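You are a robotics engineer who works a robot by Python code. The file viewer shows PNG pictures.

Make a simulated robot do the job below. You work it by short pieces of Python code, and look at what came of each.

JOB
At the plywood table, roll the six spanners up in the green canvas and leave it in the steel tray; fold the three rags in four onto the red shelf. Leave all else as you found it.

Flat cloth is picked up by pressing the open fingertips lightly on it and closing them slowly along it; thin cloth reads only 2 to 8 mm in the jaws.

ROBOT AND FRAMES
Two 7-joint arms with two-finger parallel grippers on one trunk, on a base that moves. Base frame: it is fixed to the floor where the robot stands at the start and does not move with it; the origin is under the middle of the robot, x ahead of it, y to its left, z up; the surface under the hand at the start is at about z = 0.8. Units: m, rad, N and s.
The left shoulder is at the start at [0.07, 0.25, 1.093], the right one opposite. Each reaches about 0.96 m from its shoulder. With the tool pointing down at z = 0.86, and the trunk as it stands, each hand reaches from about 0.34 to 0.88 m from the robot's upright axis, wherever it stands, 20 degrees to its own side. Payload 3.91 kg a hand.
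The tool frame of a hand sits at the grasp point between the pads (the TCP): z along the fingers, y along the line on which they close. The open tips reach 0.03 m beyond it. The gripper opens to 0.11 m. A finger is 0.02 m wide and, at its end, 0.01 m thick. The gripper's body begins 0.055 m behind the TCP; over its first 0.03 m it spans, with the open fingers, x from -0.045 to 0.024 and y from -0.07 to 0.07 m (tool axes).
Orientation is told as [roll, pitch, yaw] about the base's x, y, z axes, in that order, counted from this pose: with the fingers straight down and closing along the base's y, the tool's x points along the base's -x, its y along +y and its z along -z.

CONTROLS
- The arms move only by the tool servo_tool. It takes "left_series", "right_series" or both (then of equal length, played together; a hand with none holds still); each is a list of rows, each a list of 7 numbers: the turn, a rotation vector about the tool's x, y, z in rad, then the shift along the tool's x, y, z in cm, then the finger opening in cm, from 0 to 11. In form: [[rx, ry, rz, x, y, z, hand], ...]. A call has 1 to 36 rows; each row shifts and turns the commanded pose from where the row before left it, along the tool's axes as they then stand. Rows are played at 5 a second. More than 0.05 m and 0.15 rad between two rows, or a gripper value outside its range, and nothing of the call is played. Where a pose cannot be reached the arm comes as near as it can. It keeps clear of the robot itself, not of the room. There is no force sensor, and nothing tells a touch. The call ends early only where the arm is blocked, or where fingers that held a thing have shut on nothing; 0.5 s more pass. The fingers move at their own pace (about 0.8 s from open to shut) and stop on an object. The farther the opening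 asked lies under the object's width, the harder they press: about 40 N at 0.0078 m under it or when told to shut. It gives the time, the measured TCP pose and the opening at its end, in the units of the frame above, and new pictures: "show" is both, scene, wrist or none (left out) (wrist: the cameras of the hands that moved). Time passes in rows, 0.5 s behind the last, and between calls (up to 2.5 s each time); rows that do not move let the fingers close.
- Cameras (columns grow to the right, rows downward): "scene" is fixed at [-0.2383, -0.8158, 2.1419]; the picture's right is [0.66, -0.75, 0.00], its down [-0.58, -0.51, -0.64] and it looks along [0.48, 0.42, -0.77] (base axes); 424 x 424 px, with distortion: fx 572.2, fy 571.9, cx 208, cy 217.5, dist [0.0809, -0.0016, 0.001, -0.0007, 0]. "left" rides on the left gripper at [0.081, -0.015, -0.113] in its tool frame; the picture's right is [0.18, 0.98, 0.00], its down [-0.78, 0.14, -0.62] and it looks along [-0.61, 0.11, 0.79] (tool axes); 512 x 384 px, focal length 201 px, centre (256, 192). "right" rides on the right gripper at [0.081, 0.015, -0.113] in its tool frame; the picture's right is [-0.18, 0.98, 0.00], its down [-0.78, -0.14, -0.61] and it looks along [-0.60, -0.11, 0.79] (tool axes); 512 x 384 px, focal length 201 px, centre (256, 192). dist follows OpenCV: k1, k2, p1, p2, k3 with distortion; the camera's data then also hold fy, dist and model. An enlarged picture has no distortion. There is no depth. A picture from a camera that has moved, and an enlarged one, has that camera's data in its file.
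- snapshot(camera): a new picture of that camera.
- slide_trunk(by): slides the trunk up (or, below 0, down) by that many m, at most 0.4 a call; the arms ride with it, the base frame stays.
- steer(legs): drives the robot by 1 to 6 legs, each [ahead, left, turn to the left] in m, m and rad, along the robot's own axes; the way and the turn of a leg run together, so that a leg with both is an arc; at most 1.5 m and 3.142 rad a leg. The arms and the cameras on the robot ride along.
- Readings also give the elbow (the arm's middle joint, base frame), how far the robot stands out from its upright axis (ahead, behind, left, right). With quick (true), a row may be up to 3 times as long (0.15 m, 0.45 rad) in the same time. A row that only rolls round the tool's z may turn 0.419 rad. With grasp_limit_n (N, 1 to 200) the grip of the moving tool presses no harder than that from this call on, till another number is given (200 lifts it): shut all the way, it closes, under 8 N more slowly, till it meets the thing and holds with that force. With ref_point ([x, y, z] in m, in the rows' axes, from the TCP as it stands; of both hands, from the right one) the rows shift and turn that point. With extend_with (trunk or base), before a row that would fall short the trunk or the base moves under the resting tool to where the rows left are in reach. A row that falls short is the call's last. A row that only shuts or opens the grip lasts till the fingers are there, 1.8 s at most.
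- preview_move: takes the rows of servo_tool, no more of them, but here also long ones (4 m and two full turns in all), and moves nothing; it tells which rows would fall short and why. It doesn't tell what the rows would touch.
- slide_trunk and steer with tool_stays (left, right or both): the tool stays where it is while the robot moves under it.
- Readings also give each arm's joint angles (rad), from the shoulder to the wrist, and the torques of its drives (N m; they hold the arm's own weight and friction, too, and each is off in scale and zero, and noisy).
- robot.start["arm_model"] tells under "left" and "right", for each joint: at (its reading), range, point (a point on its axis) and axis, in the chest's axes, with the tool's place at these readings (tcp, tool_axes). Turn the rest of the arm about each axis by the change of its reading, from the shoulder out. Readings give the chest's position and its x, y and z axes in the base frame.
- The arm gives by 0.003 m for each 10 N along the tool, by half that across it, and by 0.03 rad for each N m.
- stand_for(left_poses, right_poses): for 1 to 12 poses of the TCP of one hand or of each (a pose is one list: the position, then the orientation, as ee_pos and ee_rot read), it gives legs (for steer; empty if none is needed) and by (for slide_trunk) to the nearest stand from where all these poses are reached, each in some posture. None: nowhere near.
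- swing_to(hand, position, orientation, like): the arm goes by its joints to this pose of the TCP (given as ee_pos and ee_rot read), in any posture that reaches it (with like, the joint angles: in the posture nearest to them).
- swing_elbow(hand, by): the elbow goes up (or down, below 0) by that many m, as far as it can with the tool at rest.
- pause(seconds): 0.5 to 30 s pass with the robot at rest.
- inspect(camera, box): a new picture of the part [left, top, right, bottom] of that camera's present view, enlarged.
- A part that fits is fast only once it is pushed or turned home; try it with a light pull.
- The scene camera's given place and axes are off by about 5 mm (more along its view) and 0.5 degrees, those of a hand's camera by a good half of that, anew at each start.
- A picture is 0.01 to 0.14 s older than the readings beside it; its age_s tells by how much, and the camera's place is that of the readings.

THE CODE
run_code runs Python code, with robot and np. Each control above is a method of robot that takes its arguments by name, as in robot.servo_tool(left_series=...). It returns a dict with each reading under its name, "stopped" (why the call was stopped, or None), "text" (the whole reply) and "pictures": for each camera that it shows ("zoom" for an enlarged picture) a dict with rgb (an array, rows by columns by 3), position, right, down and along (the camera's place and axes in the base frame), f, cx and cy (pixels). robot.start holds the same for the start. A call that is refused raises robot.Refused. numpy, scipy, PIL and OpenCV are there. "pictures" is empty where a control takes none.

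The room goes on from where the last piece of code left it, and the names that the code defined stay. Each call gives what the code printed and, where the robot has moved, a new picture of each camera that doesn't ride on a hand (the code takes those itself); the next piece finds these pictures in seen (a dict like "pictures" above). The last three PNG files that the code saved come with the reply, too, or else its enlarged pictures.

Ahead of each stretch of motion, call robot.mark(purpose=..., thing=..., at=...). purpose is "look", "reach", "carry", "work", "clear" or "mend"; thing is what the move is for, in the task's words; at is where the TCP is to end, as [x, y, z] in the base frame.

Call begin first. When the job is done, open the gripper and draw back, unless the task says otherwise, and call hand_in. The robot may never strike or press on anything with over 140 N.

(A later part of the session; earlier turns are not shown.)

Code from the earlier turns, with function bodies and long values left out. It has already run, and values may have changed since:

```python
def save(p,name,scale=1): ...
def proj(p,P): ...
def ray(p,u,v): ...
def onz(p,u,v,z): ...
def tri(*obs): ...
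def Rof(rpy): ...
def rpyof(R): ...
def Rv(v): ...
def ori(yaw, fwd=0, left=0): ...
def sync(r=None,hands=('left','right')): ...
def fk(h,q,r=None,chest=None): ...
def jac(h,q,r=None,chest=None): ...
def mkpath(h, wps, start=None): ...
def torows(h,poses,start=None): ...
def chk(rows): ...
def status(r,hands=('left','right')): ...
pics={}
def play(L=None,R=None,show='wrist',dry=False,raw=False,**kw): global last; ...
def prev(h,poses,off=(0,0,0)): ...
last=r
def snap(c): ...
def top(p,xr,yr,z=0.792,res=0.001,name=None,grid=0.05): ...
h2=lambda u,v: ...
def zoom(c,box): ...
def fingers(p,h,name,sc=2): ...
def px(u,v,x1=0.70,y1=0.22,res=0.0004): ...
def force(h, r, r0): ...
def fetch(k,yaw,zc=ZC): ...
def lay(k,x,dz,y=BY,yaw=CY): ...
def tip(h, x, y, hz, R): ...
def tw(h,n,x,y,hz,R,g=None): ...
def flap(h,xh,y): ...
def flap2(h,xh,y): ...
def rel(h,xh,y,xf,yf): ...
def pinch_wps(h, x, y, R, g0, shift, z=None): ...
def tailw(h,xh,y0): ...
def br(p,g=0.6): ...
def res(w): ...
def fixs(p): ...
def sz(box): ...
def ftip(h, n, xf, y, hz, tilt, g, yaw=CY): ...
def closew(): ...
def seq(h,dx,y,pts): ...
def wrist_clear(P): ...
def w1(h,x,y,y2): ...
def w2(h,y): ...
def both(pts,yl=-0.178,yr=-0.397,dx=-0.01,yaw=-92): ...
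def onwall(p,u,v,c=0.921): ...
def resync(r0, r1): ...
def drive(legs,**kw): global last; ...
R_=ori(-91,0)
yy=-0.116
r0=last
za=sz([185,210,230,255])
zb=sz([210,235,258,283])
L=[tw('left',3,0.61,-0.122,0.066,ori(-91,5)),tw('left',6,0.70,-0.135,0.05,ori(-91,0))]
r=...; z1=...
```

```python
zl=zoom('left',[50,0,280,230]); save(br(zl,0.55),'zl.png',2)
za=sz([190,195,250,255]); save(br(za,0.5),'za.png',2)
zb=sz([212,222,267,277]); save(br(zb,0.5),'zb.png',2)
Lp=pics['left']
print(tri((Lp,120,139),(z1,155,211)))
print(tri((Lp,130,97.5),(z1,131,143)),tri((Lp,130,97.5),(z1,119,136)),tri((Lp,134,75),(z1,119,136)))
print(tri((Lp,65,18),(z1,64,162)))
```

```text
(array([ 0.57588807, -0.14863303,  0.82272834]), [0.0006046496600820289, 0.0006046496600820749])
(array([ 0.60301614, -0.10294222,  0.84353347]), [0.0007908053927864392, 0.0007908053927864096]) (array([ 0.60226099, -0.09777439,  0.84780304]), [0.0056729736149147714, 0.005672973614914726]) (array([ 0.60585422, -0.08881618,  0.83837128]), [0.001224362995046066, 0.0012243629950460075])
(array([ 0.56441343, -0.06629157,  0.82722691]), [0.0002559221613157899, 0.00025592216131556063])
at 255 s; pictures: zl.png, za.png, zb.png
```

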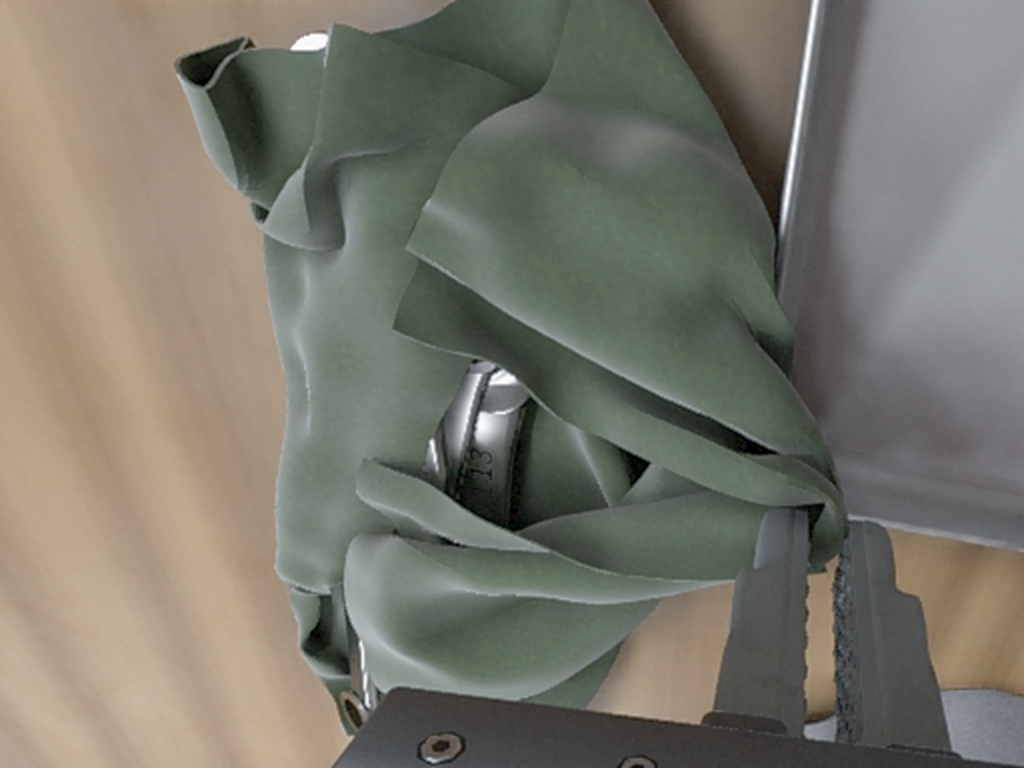

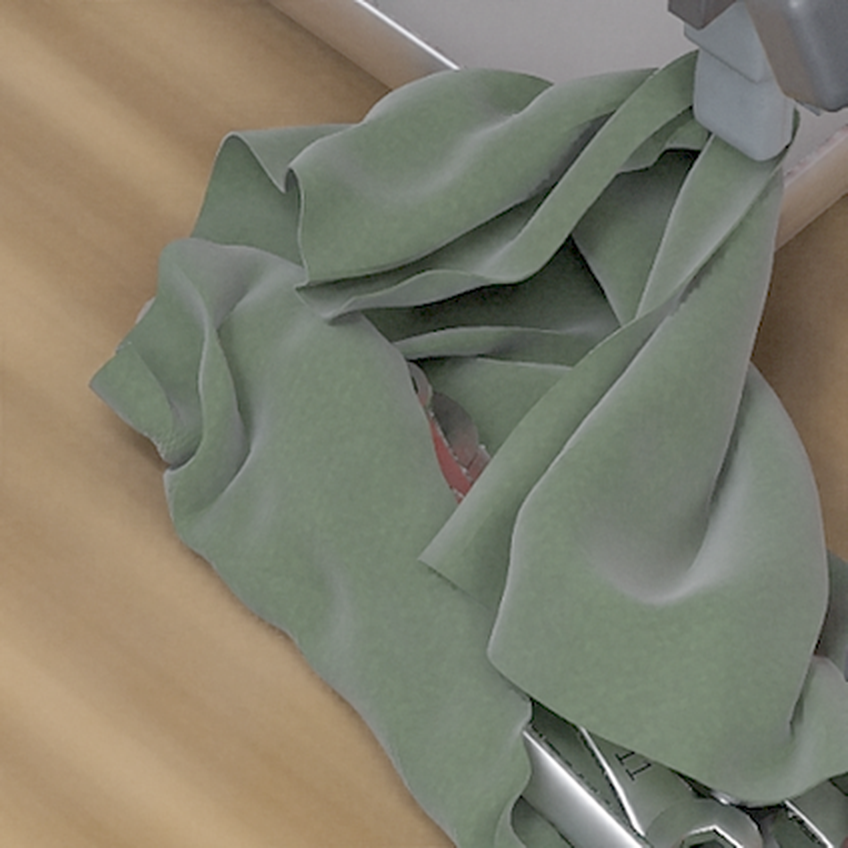

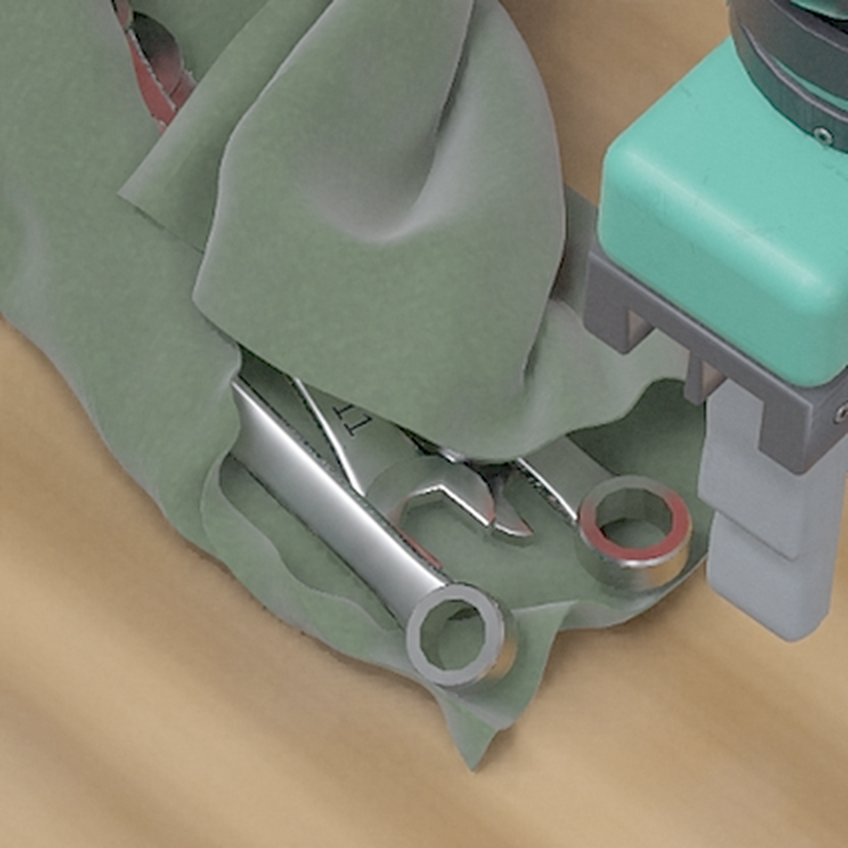

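```python
robot.mark(purpose='mend',thing='green canvas (spread the tail by its corners)',at=[0.59,-0.12,0.91])
L=[tw('left',3,0.715,-0.137,0.036,ori(-91,0)),tw('left',2,0.718,-0.137,0.038,ori(-91,0),0.03),tw('left',3,0.705,-0.125,0.065,ori(-91,5),0.035),tw('left',6,0.60,-0.055,0.085,ori(-91,10,-10),0.035)]
R=[(7,None,None,None),tw('right',7,0.575,-0.235,0.09,ori(-91,5,15),0.035)]
print(wrist_clear(mkpath('left',L)))
r=play(L=L,R=R,dry=True)
if 'every row' in r['text']:
    r=play(L=L,R=R)
    save(br(pics['left'],0.6),'l.png',2)
    save(br(pics['right'],0.6),'r.png',2)
    z1=sz([180,180,290,290]); save(br(z1,0.65),'z1.png',2)
```

```text
-0.002
14 {'left_series': (np.float64(0.033), np.float64(3.07)), 'right_series': (np.float64(0.039), np.float64(2.07))}
every row is in reach
left pos [0.5934, -0.0501, 0.9178] err mm [-1.4 -0.3  0.5] rot err [ 0.002  0.001 -0.003] gap 0.0359 elbow [0.4269, 0.3241, 1.1691] q [1.794, 0.447, -1.824, 1.751, 1.62, -1.168, -0.293]
right pos [0.5714, -0.2447, 0.9197] err mm [-1.  -1.9  1.1] rot err [-0.001  0.004 -0.007] gap 0.0351 elbow [0.3519, -0.5918, 1.1981] q [1.957, 0.754, -2.037, 1.883, -1.295, 1.037, -0.532]
at 259 s; pictures: scene, l.png, r.png, z1.png
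```

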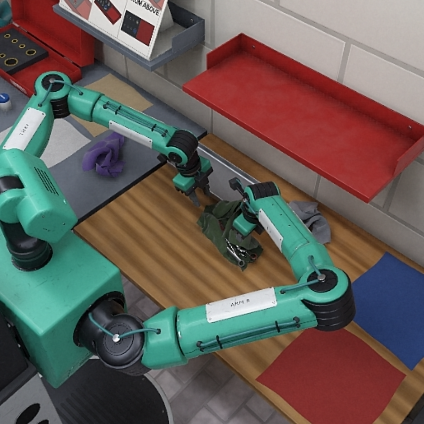

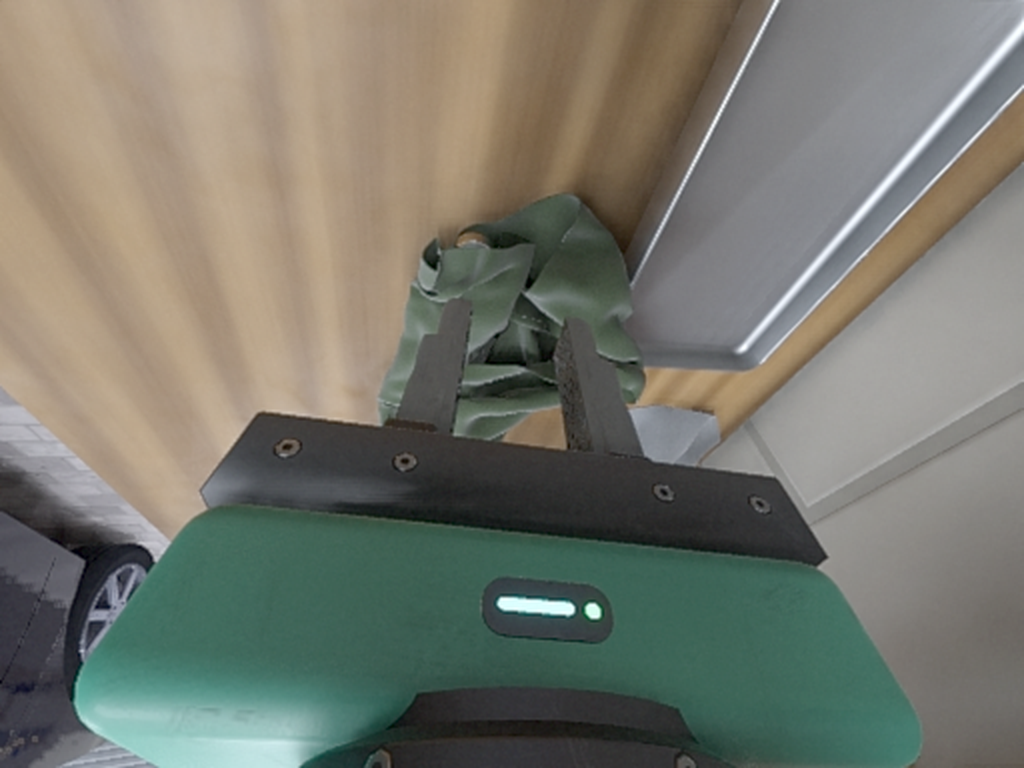

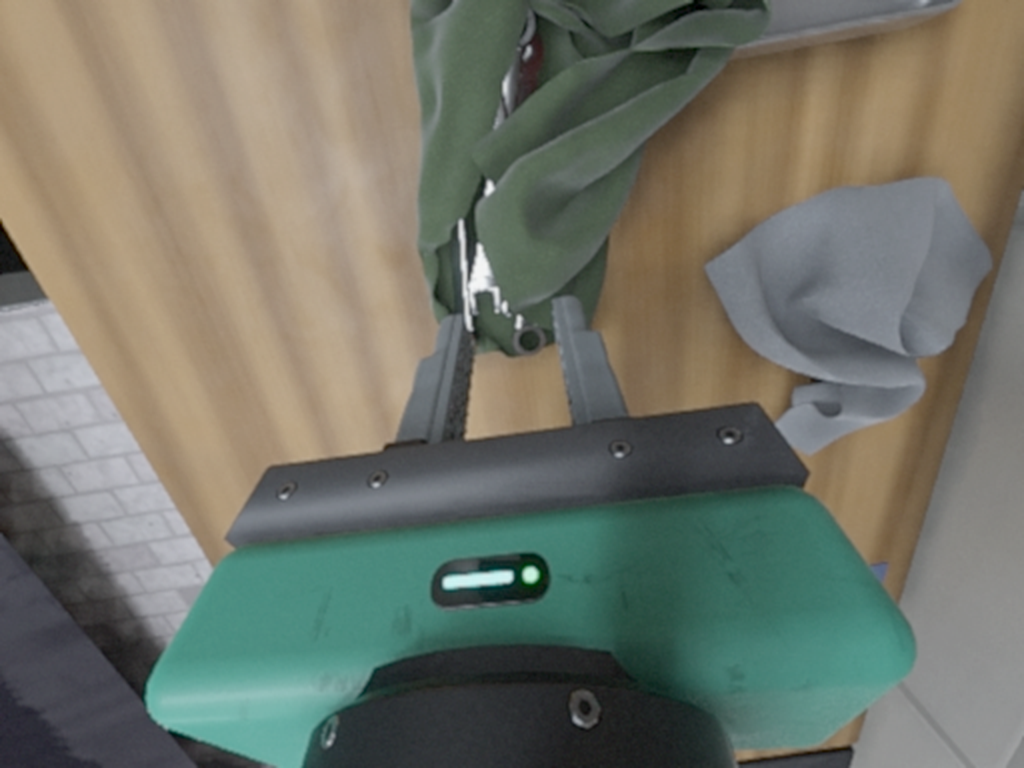

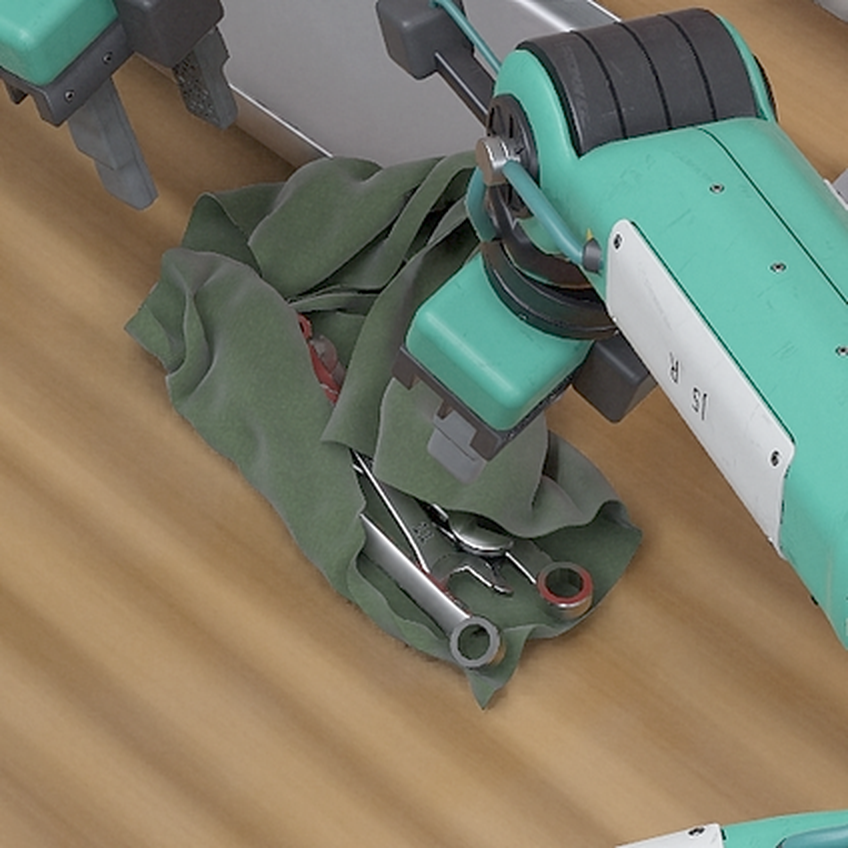

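```python
zl=zoom('left',[195,90,335,210]); save(br(zl,0.5),'zl.png',2)
zr=zoom('right',[200,0,390,150]); save(br(zr,0.5),'zr.png',2)
za=sz([192,195,250,253]); save(br(za,0.5),'za.png',2)
```

```text
at 259 s; pictures: zl.png, zr.png, za.png
```

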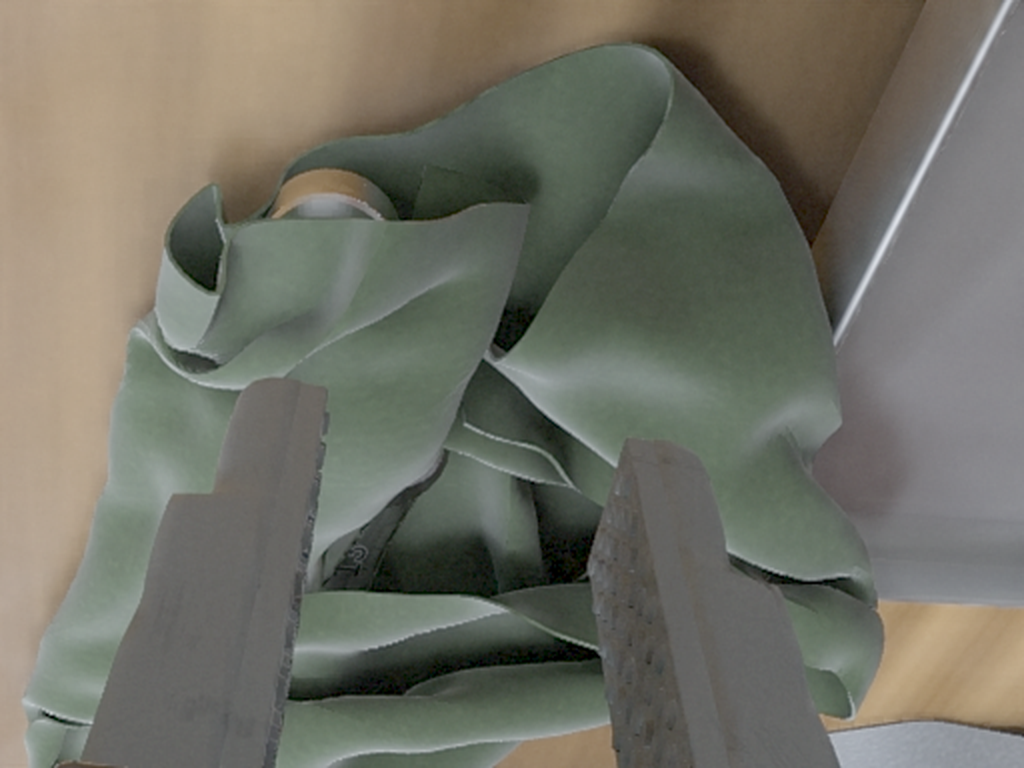

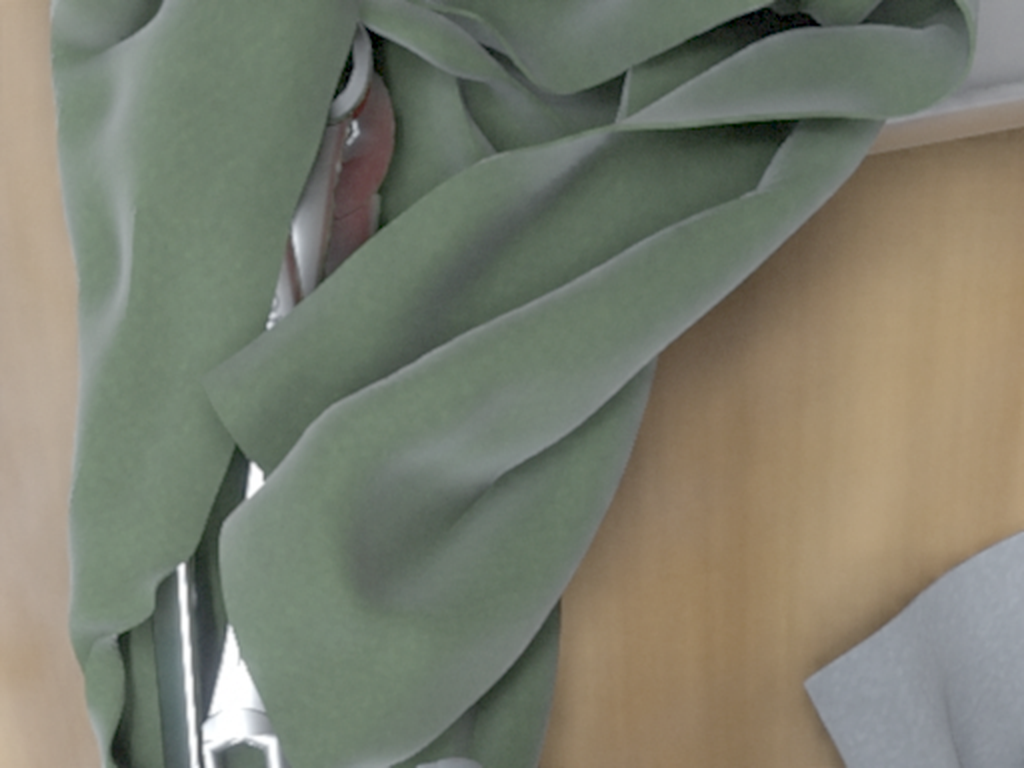

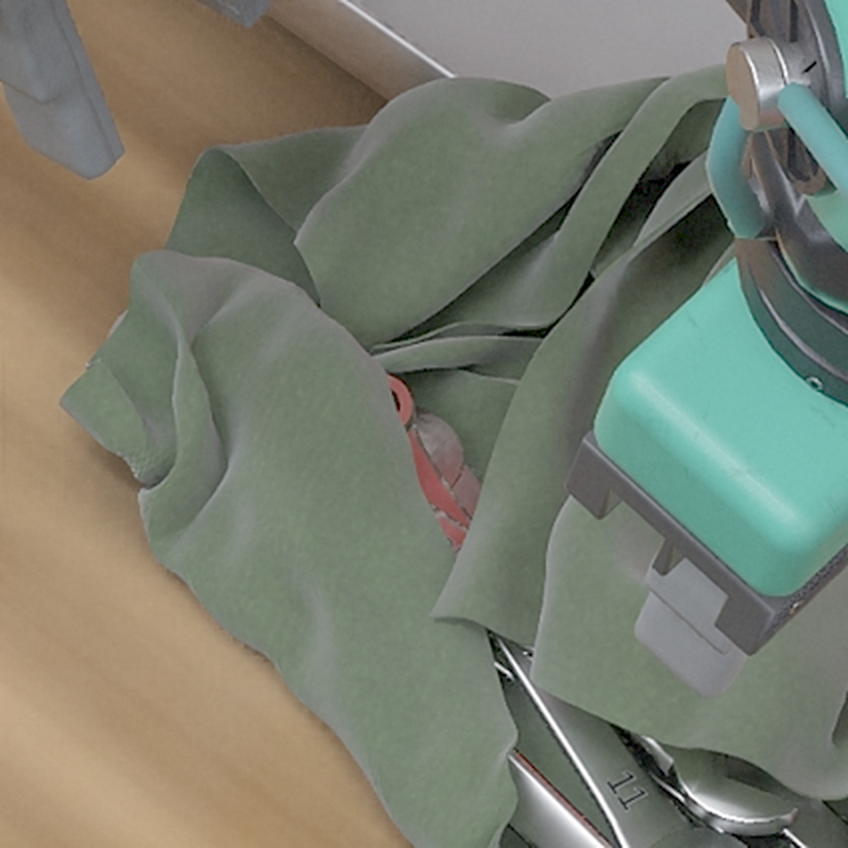

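```python
def epi(pa,u,v,pb,zs,s=2):
    for z in zs:
        P=onz(pa,u/s,v/s,z);print(round(z,3),P.round(3),(proj(pb,P)*s).round())
epi(zl,528,205,za,np.arange(0.80,0.85,0.005))
print('tailR',tri((zr,102.5,189),(za,216.5,308)))
print('fold end',tri((zl,107,92),(za,30,201)),tri((zl,107,146),(za,30,201)))
print('lobe',tri((zl,322,24),(za,110,74)))
print('tailL',tri((zl,232,211),(zr,180,5)))
print('innerR',tri((pics['right'],238,176),(z1,243,355)))
Rp=pics['right']
print('ringR',tri((Rp,265,170),(z1,282.5,291)))
top(br(z1,0.6),(0.47,0.74),(-0.32,0.02),z=0.81,res=0.0004,name='t.png',grid=0.02)
top(br(pics['left'],0.6),(0.47,0.74),(-0.32,0.02),z=0.81,res=0.0004,name='t2.png',grid=0.02)
top(br(pics['right'],0.6),(0.47,0.74),(-0.32,0.02),z=0.81,res=0.0004,name='t3.png',grid=0.02)
```

```text
0.8 [ 0.628 -0.067  0.8  ] [271. 305.]
0.805 [ 0.626 -0.065  0.805] [257. 287.]
0.81 [ 0.625 -0.062  0.81 ] [242. 269.]
0.815 [ 0.623 -0.059  0.815] [227. 252.]
0.82 [ 0.622 -0.056  0.82 ] [212. 234.]
0.825 [ 0.62  -0.053  0.825] [197. 216.]
0.83 [ 0.618 -0.051  0.83 ] [182. 198.]
0.835 [ 0.617 -0.048  0.835] [167. 180.]
0.84 [ 0.615 -0.045  0.84 ] [152. 161.]
0.845 [ 0.614 -0.042  0.845] [137. 143.]
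tailR (array([ 0.56972954, -0.16143435,  0.82722647]), [0.0010387009292714428, 0.0010387009292715714])
fold end (array([ 0.57023888, -0.05988015,  0.81483958]), [0.0005549623533967822, 0.0005549623533967567]) (array([ 0.56654222, -0.06851771,  0.82834577]), [0.0048524296949551135, 0.0048524296949551664])
lobe (array([ 0.64254713, -0.03540049,  0.80917709]), [0.004608942573340172, 0.004608942573339975])
tailL (array([ 0.61632898, -0.10844873,  0.81144333]), [0.005033935498717884, 0.0050339354987179565])
innerR (array([ 0.54012796, -0.27188005,  0.78662745]), [0.004486599510438339, 0.004486599510438466])
ringR (array([ 0.58173498, -0.26664093,  0.81774793]), [0.0017041213205992436, 0.0017041213205992545])
at 259 s; pictures: t.png, t2.png, t3.png
```

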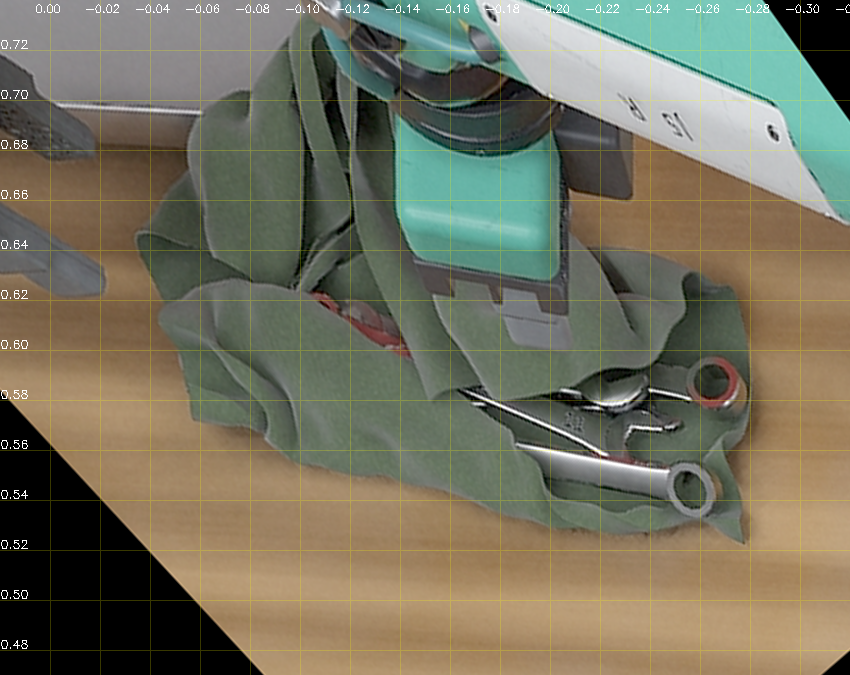

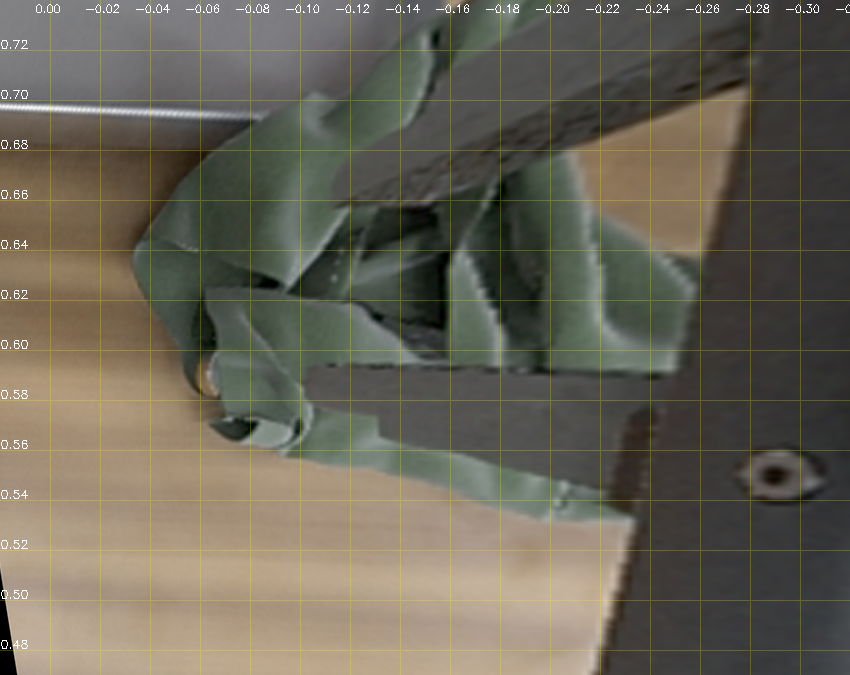

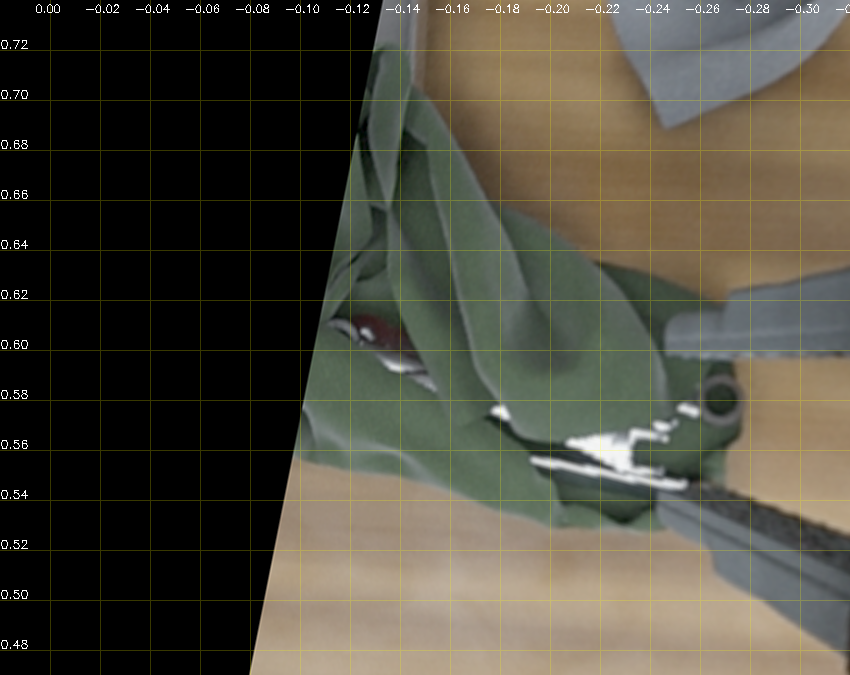

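```python
robot.mark(purpose='mend',thing='green canvas (open the inner flap and pull it flat)',at=[0.57,-0.15,0.835])
RL=ori(-91,0,-3);RR=ori(-91,8,8)
L=[tw('left',4,0.620,-0.066,0.04,RL,0.032),tw('left',4,0.620,-0.068,0.007,RL,0.032)]
R=[ftip('right',4,0.536,-0.228,0.04,8,0.028,-91),ftip('right',4,0.536,-0.228,0.0035,8,0.028,-91)]
r0=last
r=play(L=L,R=R,dry=True)
if 'every row' in r['text']:
    r=play(L=L,R=R)
    print(force('left',r,r0),force('right',r,r0))
    save(br(zoom('left',[176,100,336,220]),0.5),'l.png',2)
    save(br(zoom('right',[176,100,336,220]),0.5),'r.png',2)
    z1=sz([190,200,270,280]); save(br(z1,0.6),'z1.png',2)
```

```text
8 {'left_series': (np.float64(0.053), np.float64(1.61)), 'right_series': (np.float64(0.067), np.float64(2.51))}
every row is in reach
left pos [0.6193, -0.0675, 0.8456] err mm [-0.7 -1.1  5.4] rot err [-0.003  0.01  -0.006] gap 0.0294 elbow [0.4528, 0.2631, 1.1279] q [1.676, 0.284, -1.868, 1.468, 1.733, -1.269, -0.452]
right pos [0.5164, -0.229, 0.8325] err mm [-1.6 -1.2  1.5] rot err [-0.001 -0.001 -0.002] gap 0.0281 elbow [0.391, -0.5399, 1.2] q [1.923, 0.59, -2.201, 2.04, -1.646, 1.038, -0.134]
[-3.2  3.8 -8. ] [-1.7 -3.9  0.9]
at 262 s; pictures: scene, l.png, r.png, z1.png
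```

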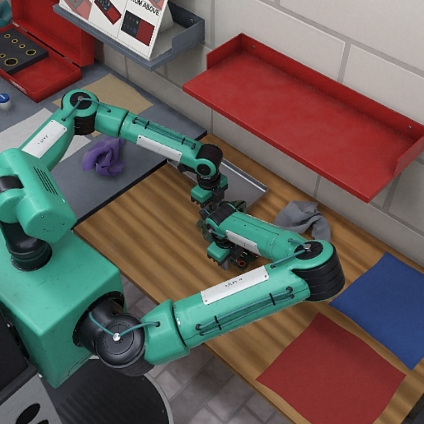

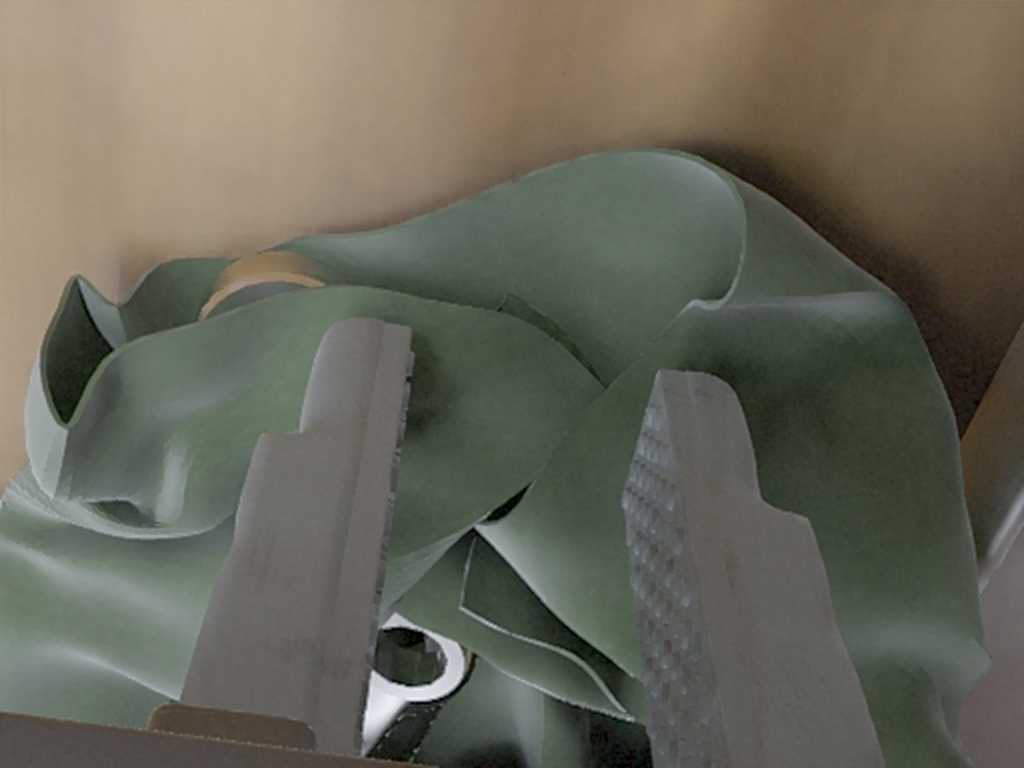

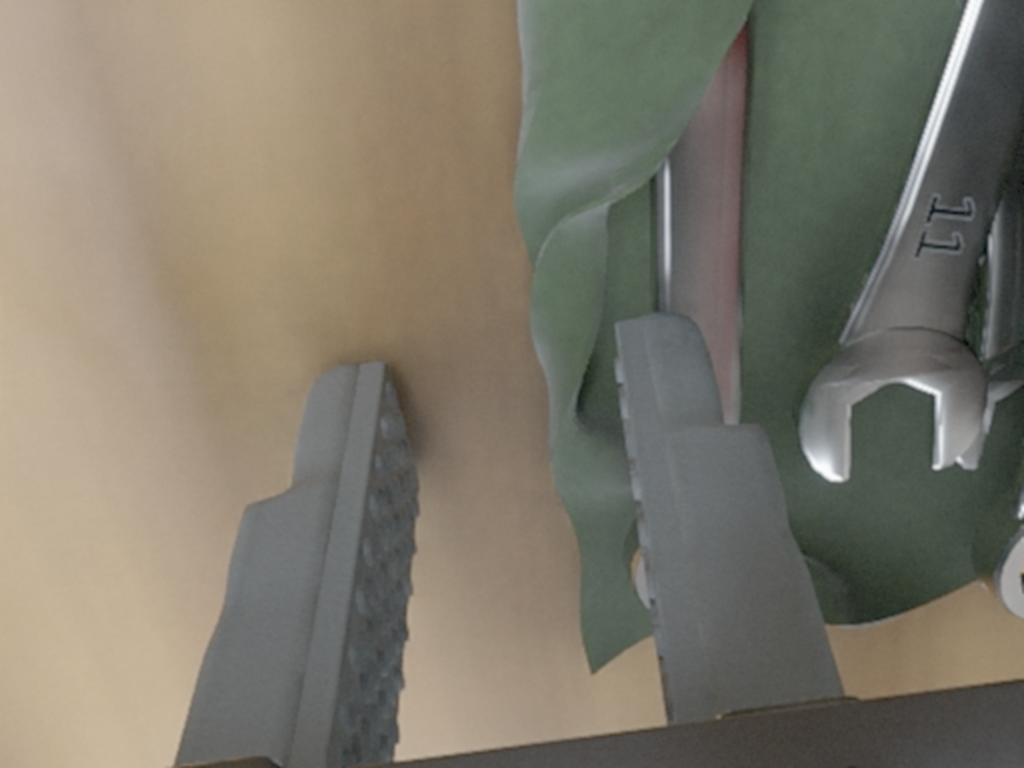

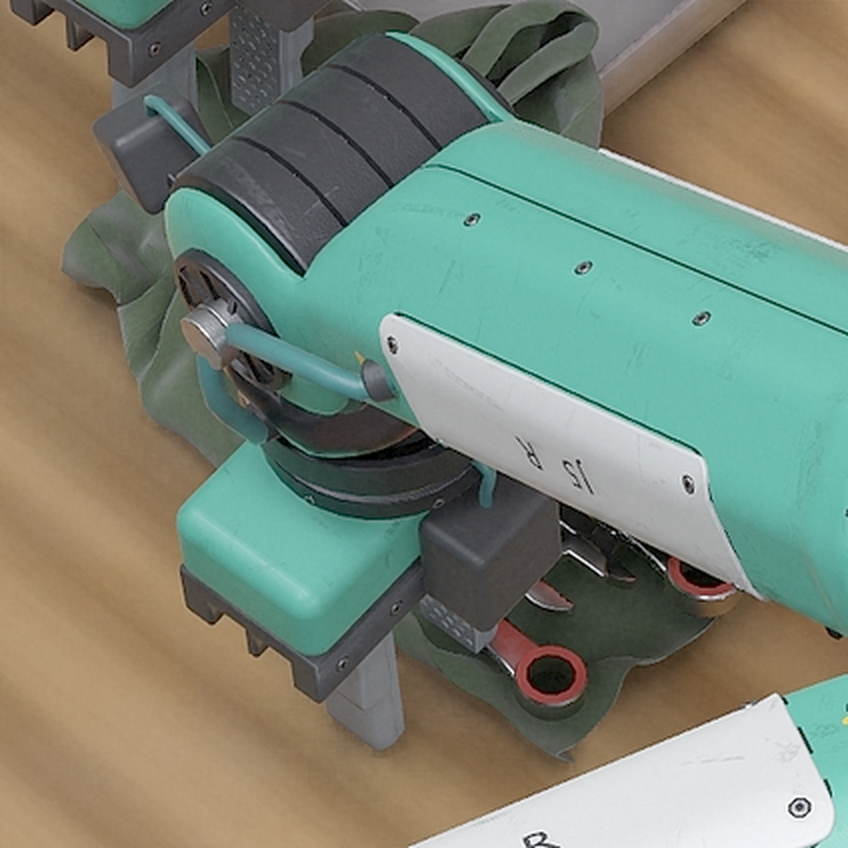

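```python
L=[ftip('left',2,0.628,-0.066,0.028,-8,0.03,-91),ftip('left',2,0.616,-0.066,0.022,-20,0.03,-91),ftip('left',3,0.619,-0.066,0.0,-22,0.03,-91)]
R=[ftip('right',4,0.536,-0.228,0.001,8,0.012,-91),ftip('right',3,0.533,-0.228,0.0005,8,0.0,-91)]
r0=last
print(wrist_clear(mkpath('left',L)))
r=play(L=L,R=R,dry=True)
if 'every row' in r['text']:
    r=play(L=L,R=R)
    print(force('left',r,r0),force('right',r,r0))
    save(br(zoom('left',[176,100,336,220]),0.5),'l.png',2)
    save(br(zoom('right',[176,100,336,220]),0.5),'r.png',2)
```

```text
0.044
7 {'left_series': (np.float64(0.105), np.float64(1.6)), 'right_series': (np.float64(0.0), np.float64(0.25))}
every row is in reach
left pos [0.6146, -0.0666, 0.8412] err mm [-1.7 -0.9  4.6] rot err [ 0.005  0.002 -0.001] gap 0.0286 elbow [0.4629, 0.2199, 1.0979] q [1.593, 0.175, -1.827, 1.164, 2.005, -1.576, -0.653]
right pos [0.5268, -0.2292, 0.8341] err mm [-2.  -1.2  4.2] rot err [ 0.003 -0.003 -0.005] gap 0.0021 elbow [0.3931, -0.536, 1.2031] q [1.927, 0.579, -2.208, 2.007, -1.628, 1.026, -0.159]
[ 2.5 -1.3  2.3] [ 2.   2.1 -5.3]
at 264 s; pictures: scene, l.png, r.png
```

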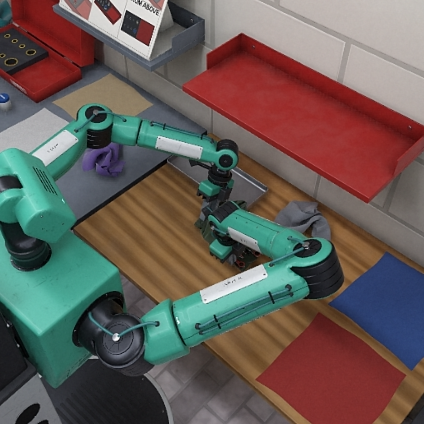

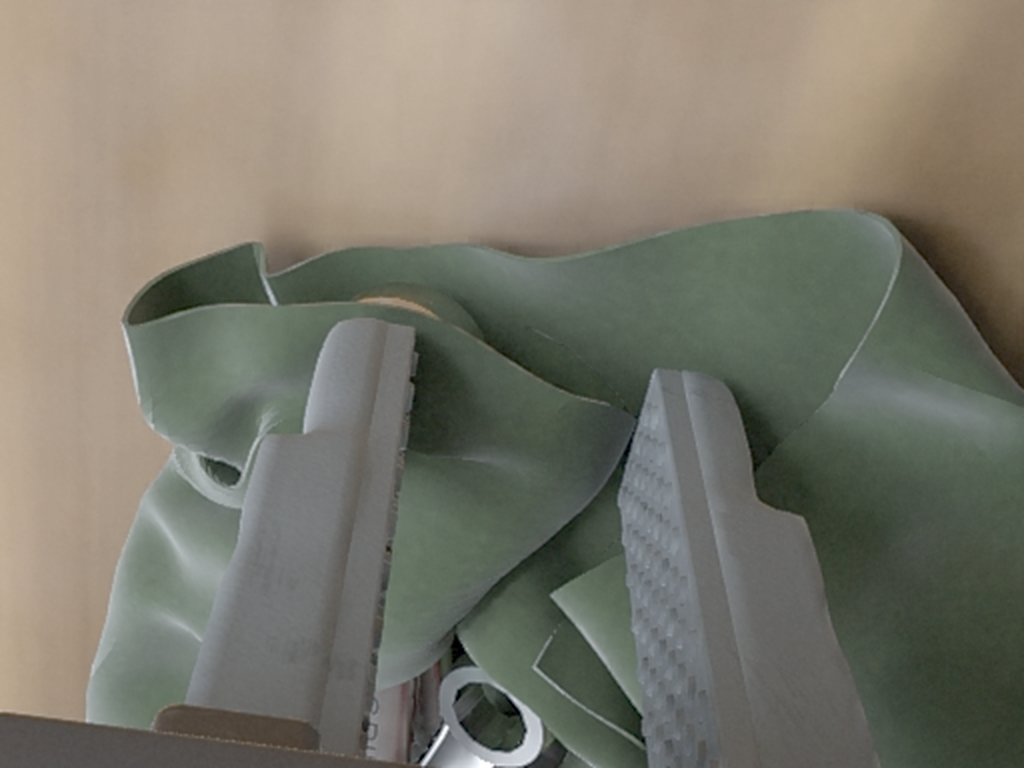

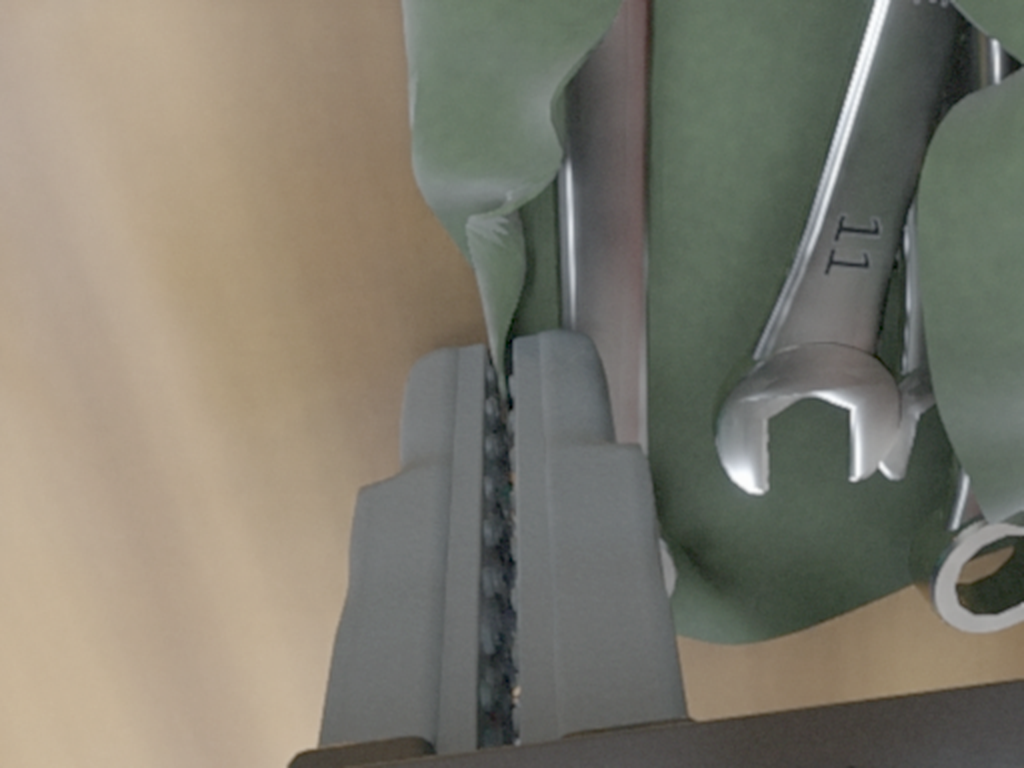

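```python
L=[ftip('left',4,0.617,-0.066,0.002,-28,0.014,-91),ftip('left',3,0.615,-0.066,0.003,-28,0.0,-91),(1,None,None,None),
   tw('left',3,0.598,-0.060,0.04,ori(-91,-20)),tw('left',4,0.555,-0.048,0.05,ori(-91,-8))]
R=[(8,None,None,None),tw('right',7,0.524,-0.228,0.008,ori(-91,5,5))]
r=play(L=L,R=R,dry=True)
if 'every row' in r['text']:
    r=play(L=L,R=R)
    save(br(pics['left'],0.55),'l.png',2)
    save(br(pics['right'],0.55),'r.png',2)
    z1=sz([180,190,280,290]); save(br(z1,0.6),'z1.png',2)
```

```text
15 {'left_series': (np.float64(0.052), np.float64(1.95)), 'right_series': (np.float64(0.015), np.float64(0.23))}
every row is in reach
left pos [0.5578, -0.0481, 0.8834] err mm [-1.4 -0.1  0.5] rot err [-0.     0.005 -0.004] gap 0.0019 elbow [0.4439, 0.288, 1.151] q [1.737, 0.349, -1.84, 1.627, 1.854, -1.4, -0.382]
right pos [0.5202, -0.2315, 0.8388] err mm [-1.2 -0.9  1.3] rot err [-0.002 -0.002 -0.006] gap 0.0021 elbow [0.3809, -0.5572, 1.1949] q [1.916, 0.642, -2.176, 2.016, -1.548, 0.997, -0.244]
at 267 s; pictures: scene, l.png, r.png, z1.png
```

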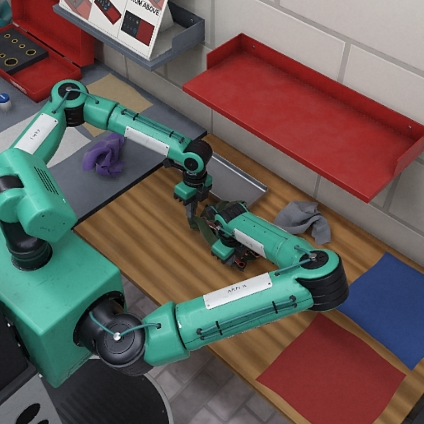

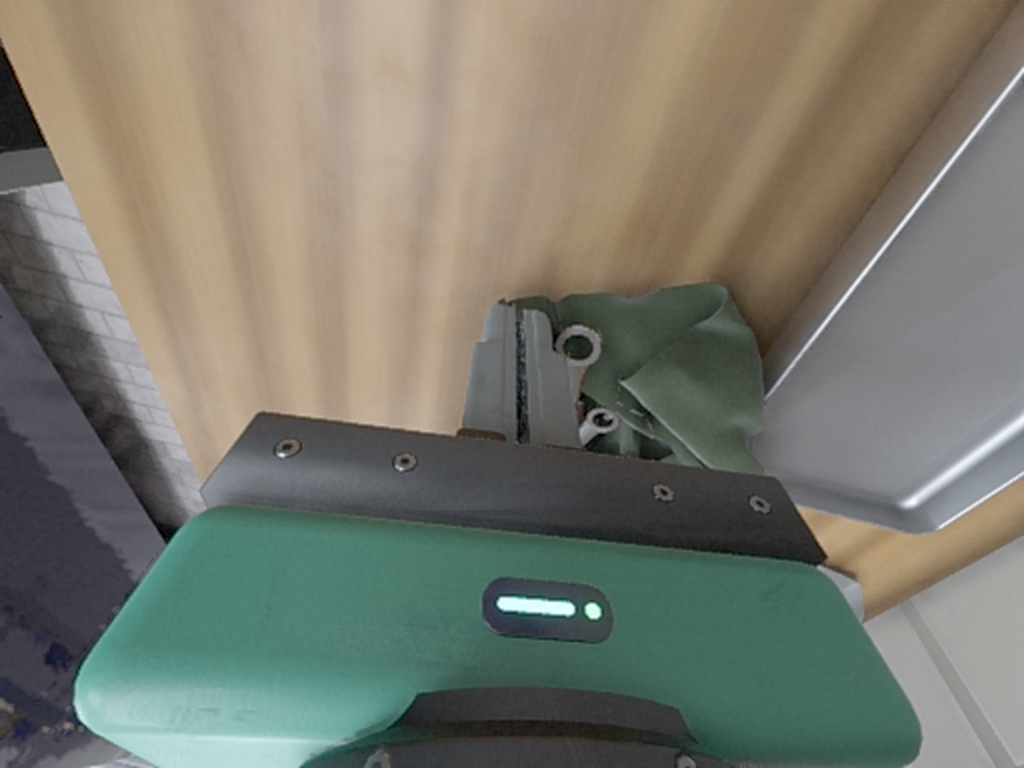

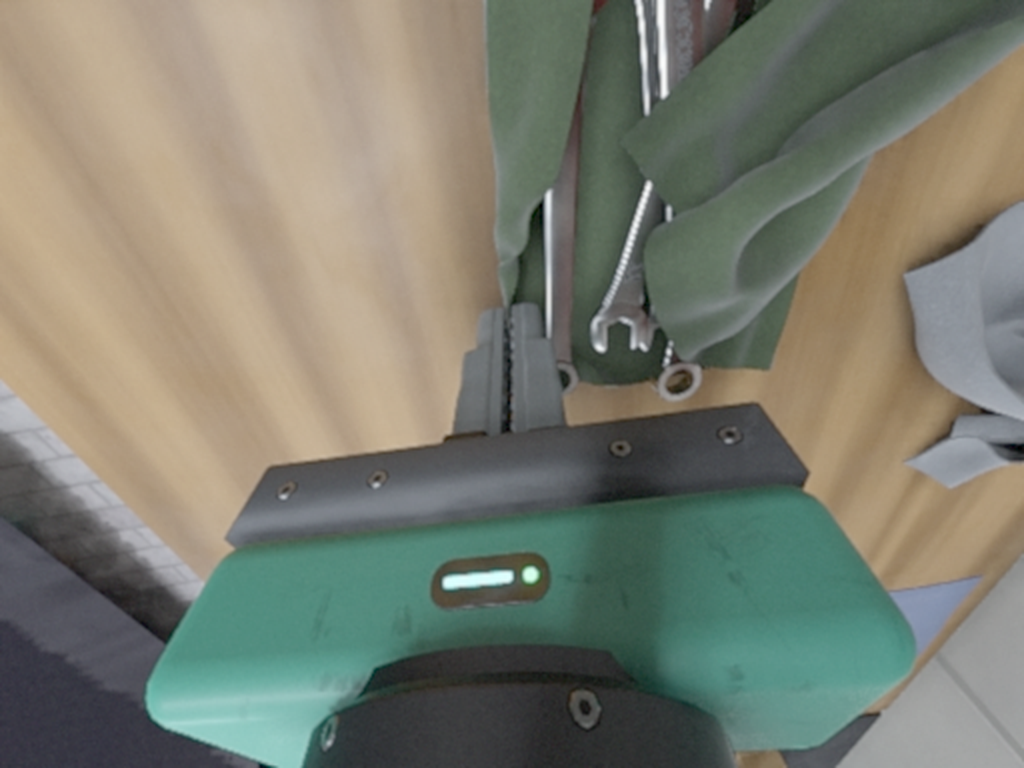

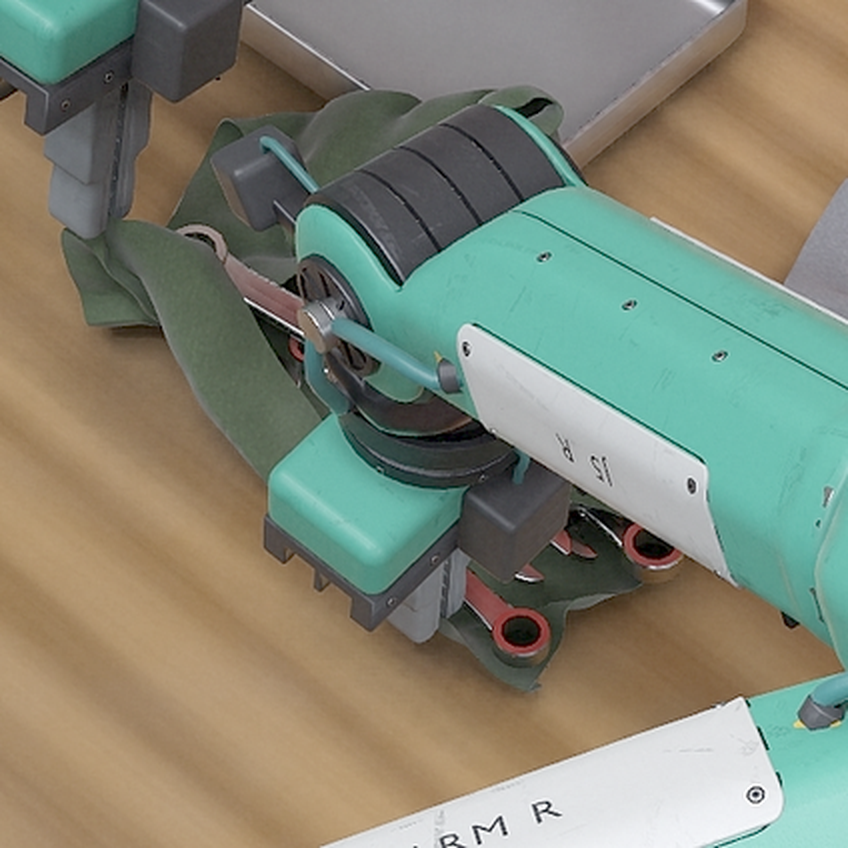

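```python
robot.mark(purpose='mend',thing='green canvas (pull it flat to the front)',at=[0.35,-0.13,0.84])
L=[tw('left',4,0.505,-0.034,0.016,ori(-91,0)),tw('left',5,0.44,-0.026,0.008,ori(-91,0)),tw('left',7,0.338,-0.022,0.006,ori(-91,-8))]
R=[tw('right',4,0.512,-0.228,0.008,ori(-91,3,2)),tw('right',5,0.448,-0.226,0.007,ori(-91,0)),tw('right',7,0.342,-0.224,0.006,ori(-91,-8))]
r=play(L=L,R=R,dry=True)
if 'every row' in r['text']:
    r=play(L=L,R=R)
    save(br(pics['left'],0.55),'l.png',2)
    save(br(pics['right'],0.55),'r.png',2)
    z1=sz([140,190,280,330]); save(br(z1,0.6),'z1.png',2)
```

```text
16 {'left_series': (np.float64(0.035), np.float64(1.82)), 'right_series': (np.float64(0.02), np.float64(1.56))}
every row is in reach
left pos [0.3408, -0.0212, 0.8399] err mm [-1.4  0.8  1. ] rot err [ 0.004 -0.001  0.   ] gap 0.0019 elbow [0.431, 0.323, 1.1468] q [1.735, 0.442, -1.934, 2.279, 1.635, -1.227, 0.185]
right pos [0.3445, -0.2245, 0.8364] err mm [-1.7 -0.5  1. ] rot err [ 0.    -0.001 -0.004] gap 0.0021 elbow [0.3842, -0.549, 1.2041] q [1.941, 0.616, -2.201, 2.375, -1.494, 1.063, 0.059]
at 271 s; pictures: scene, l.png, r.png, z1.png
```

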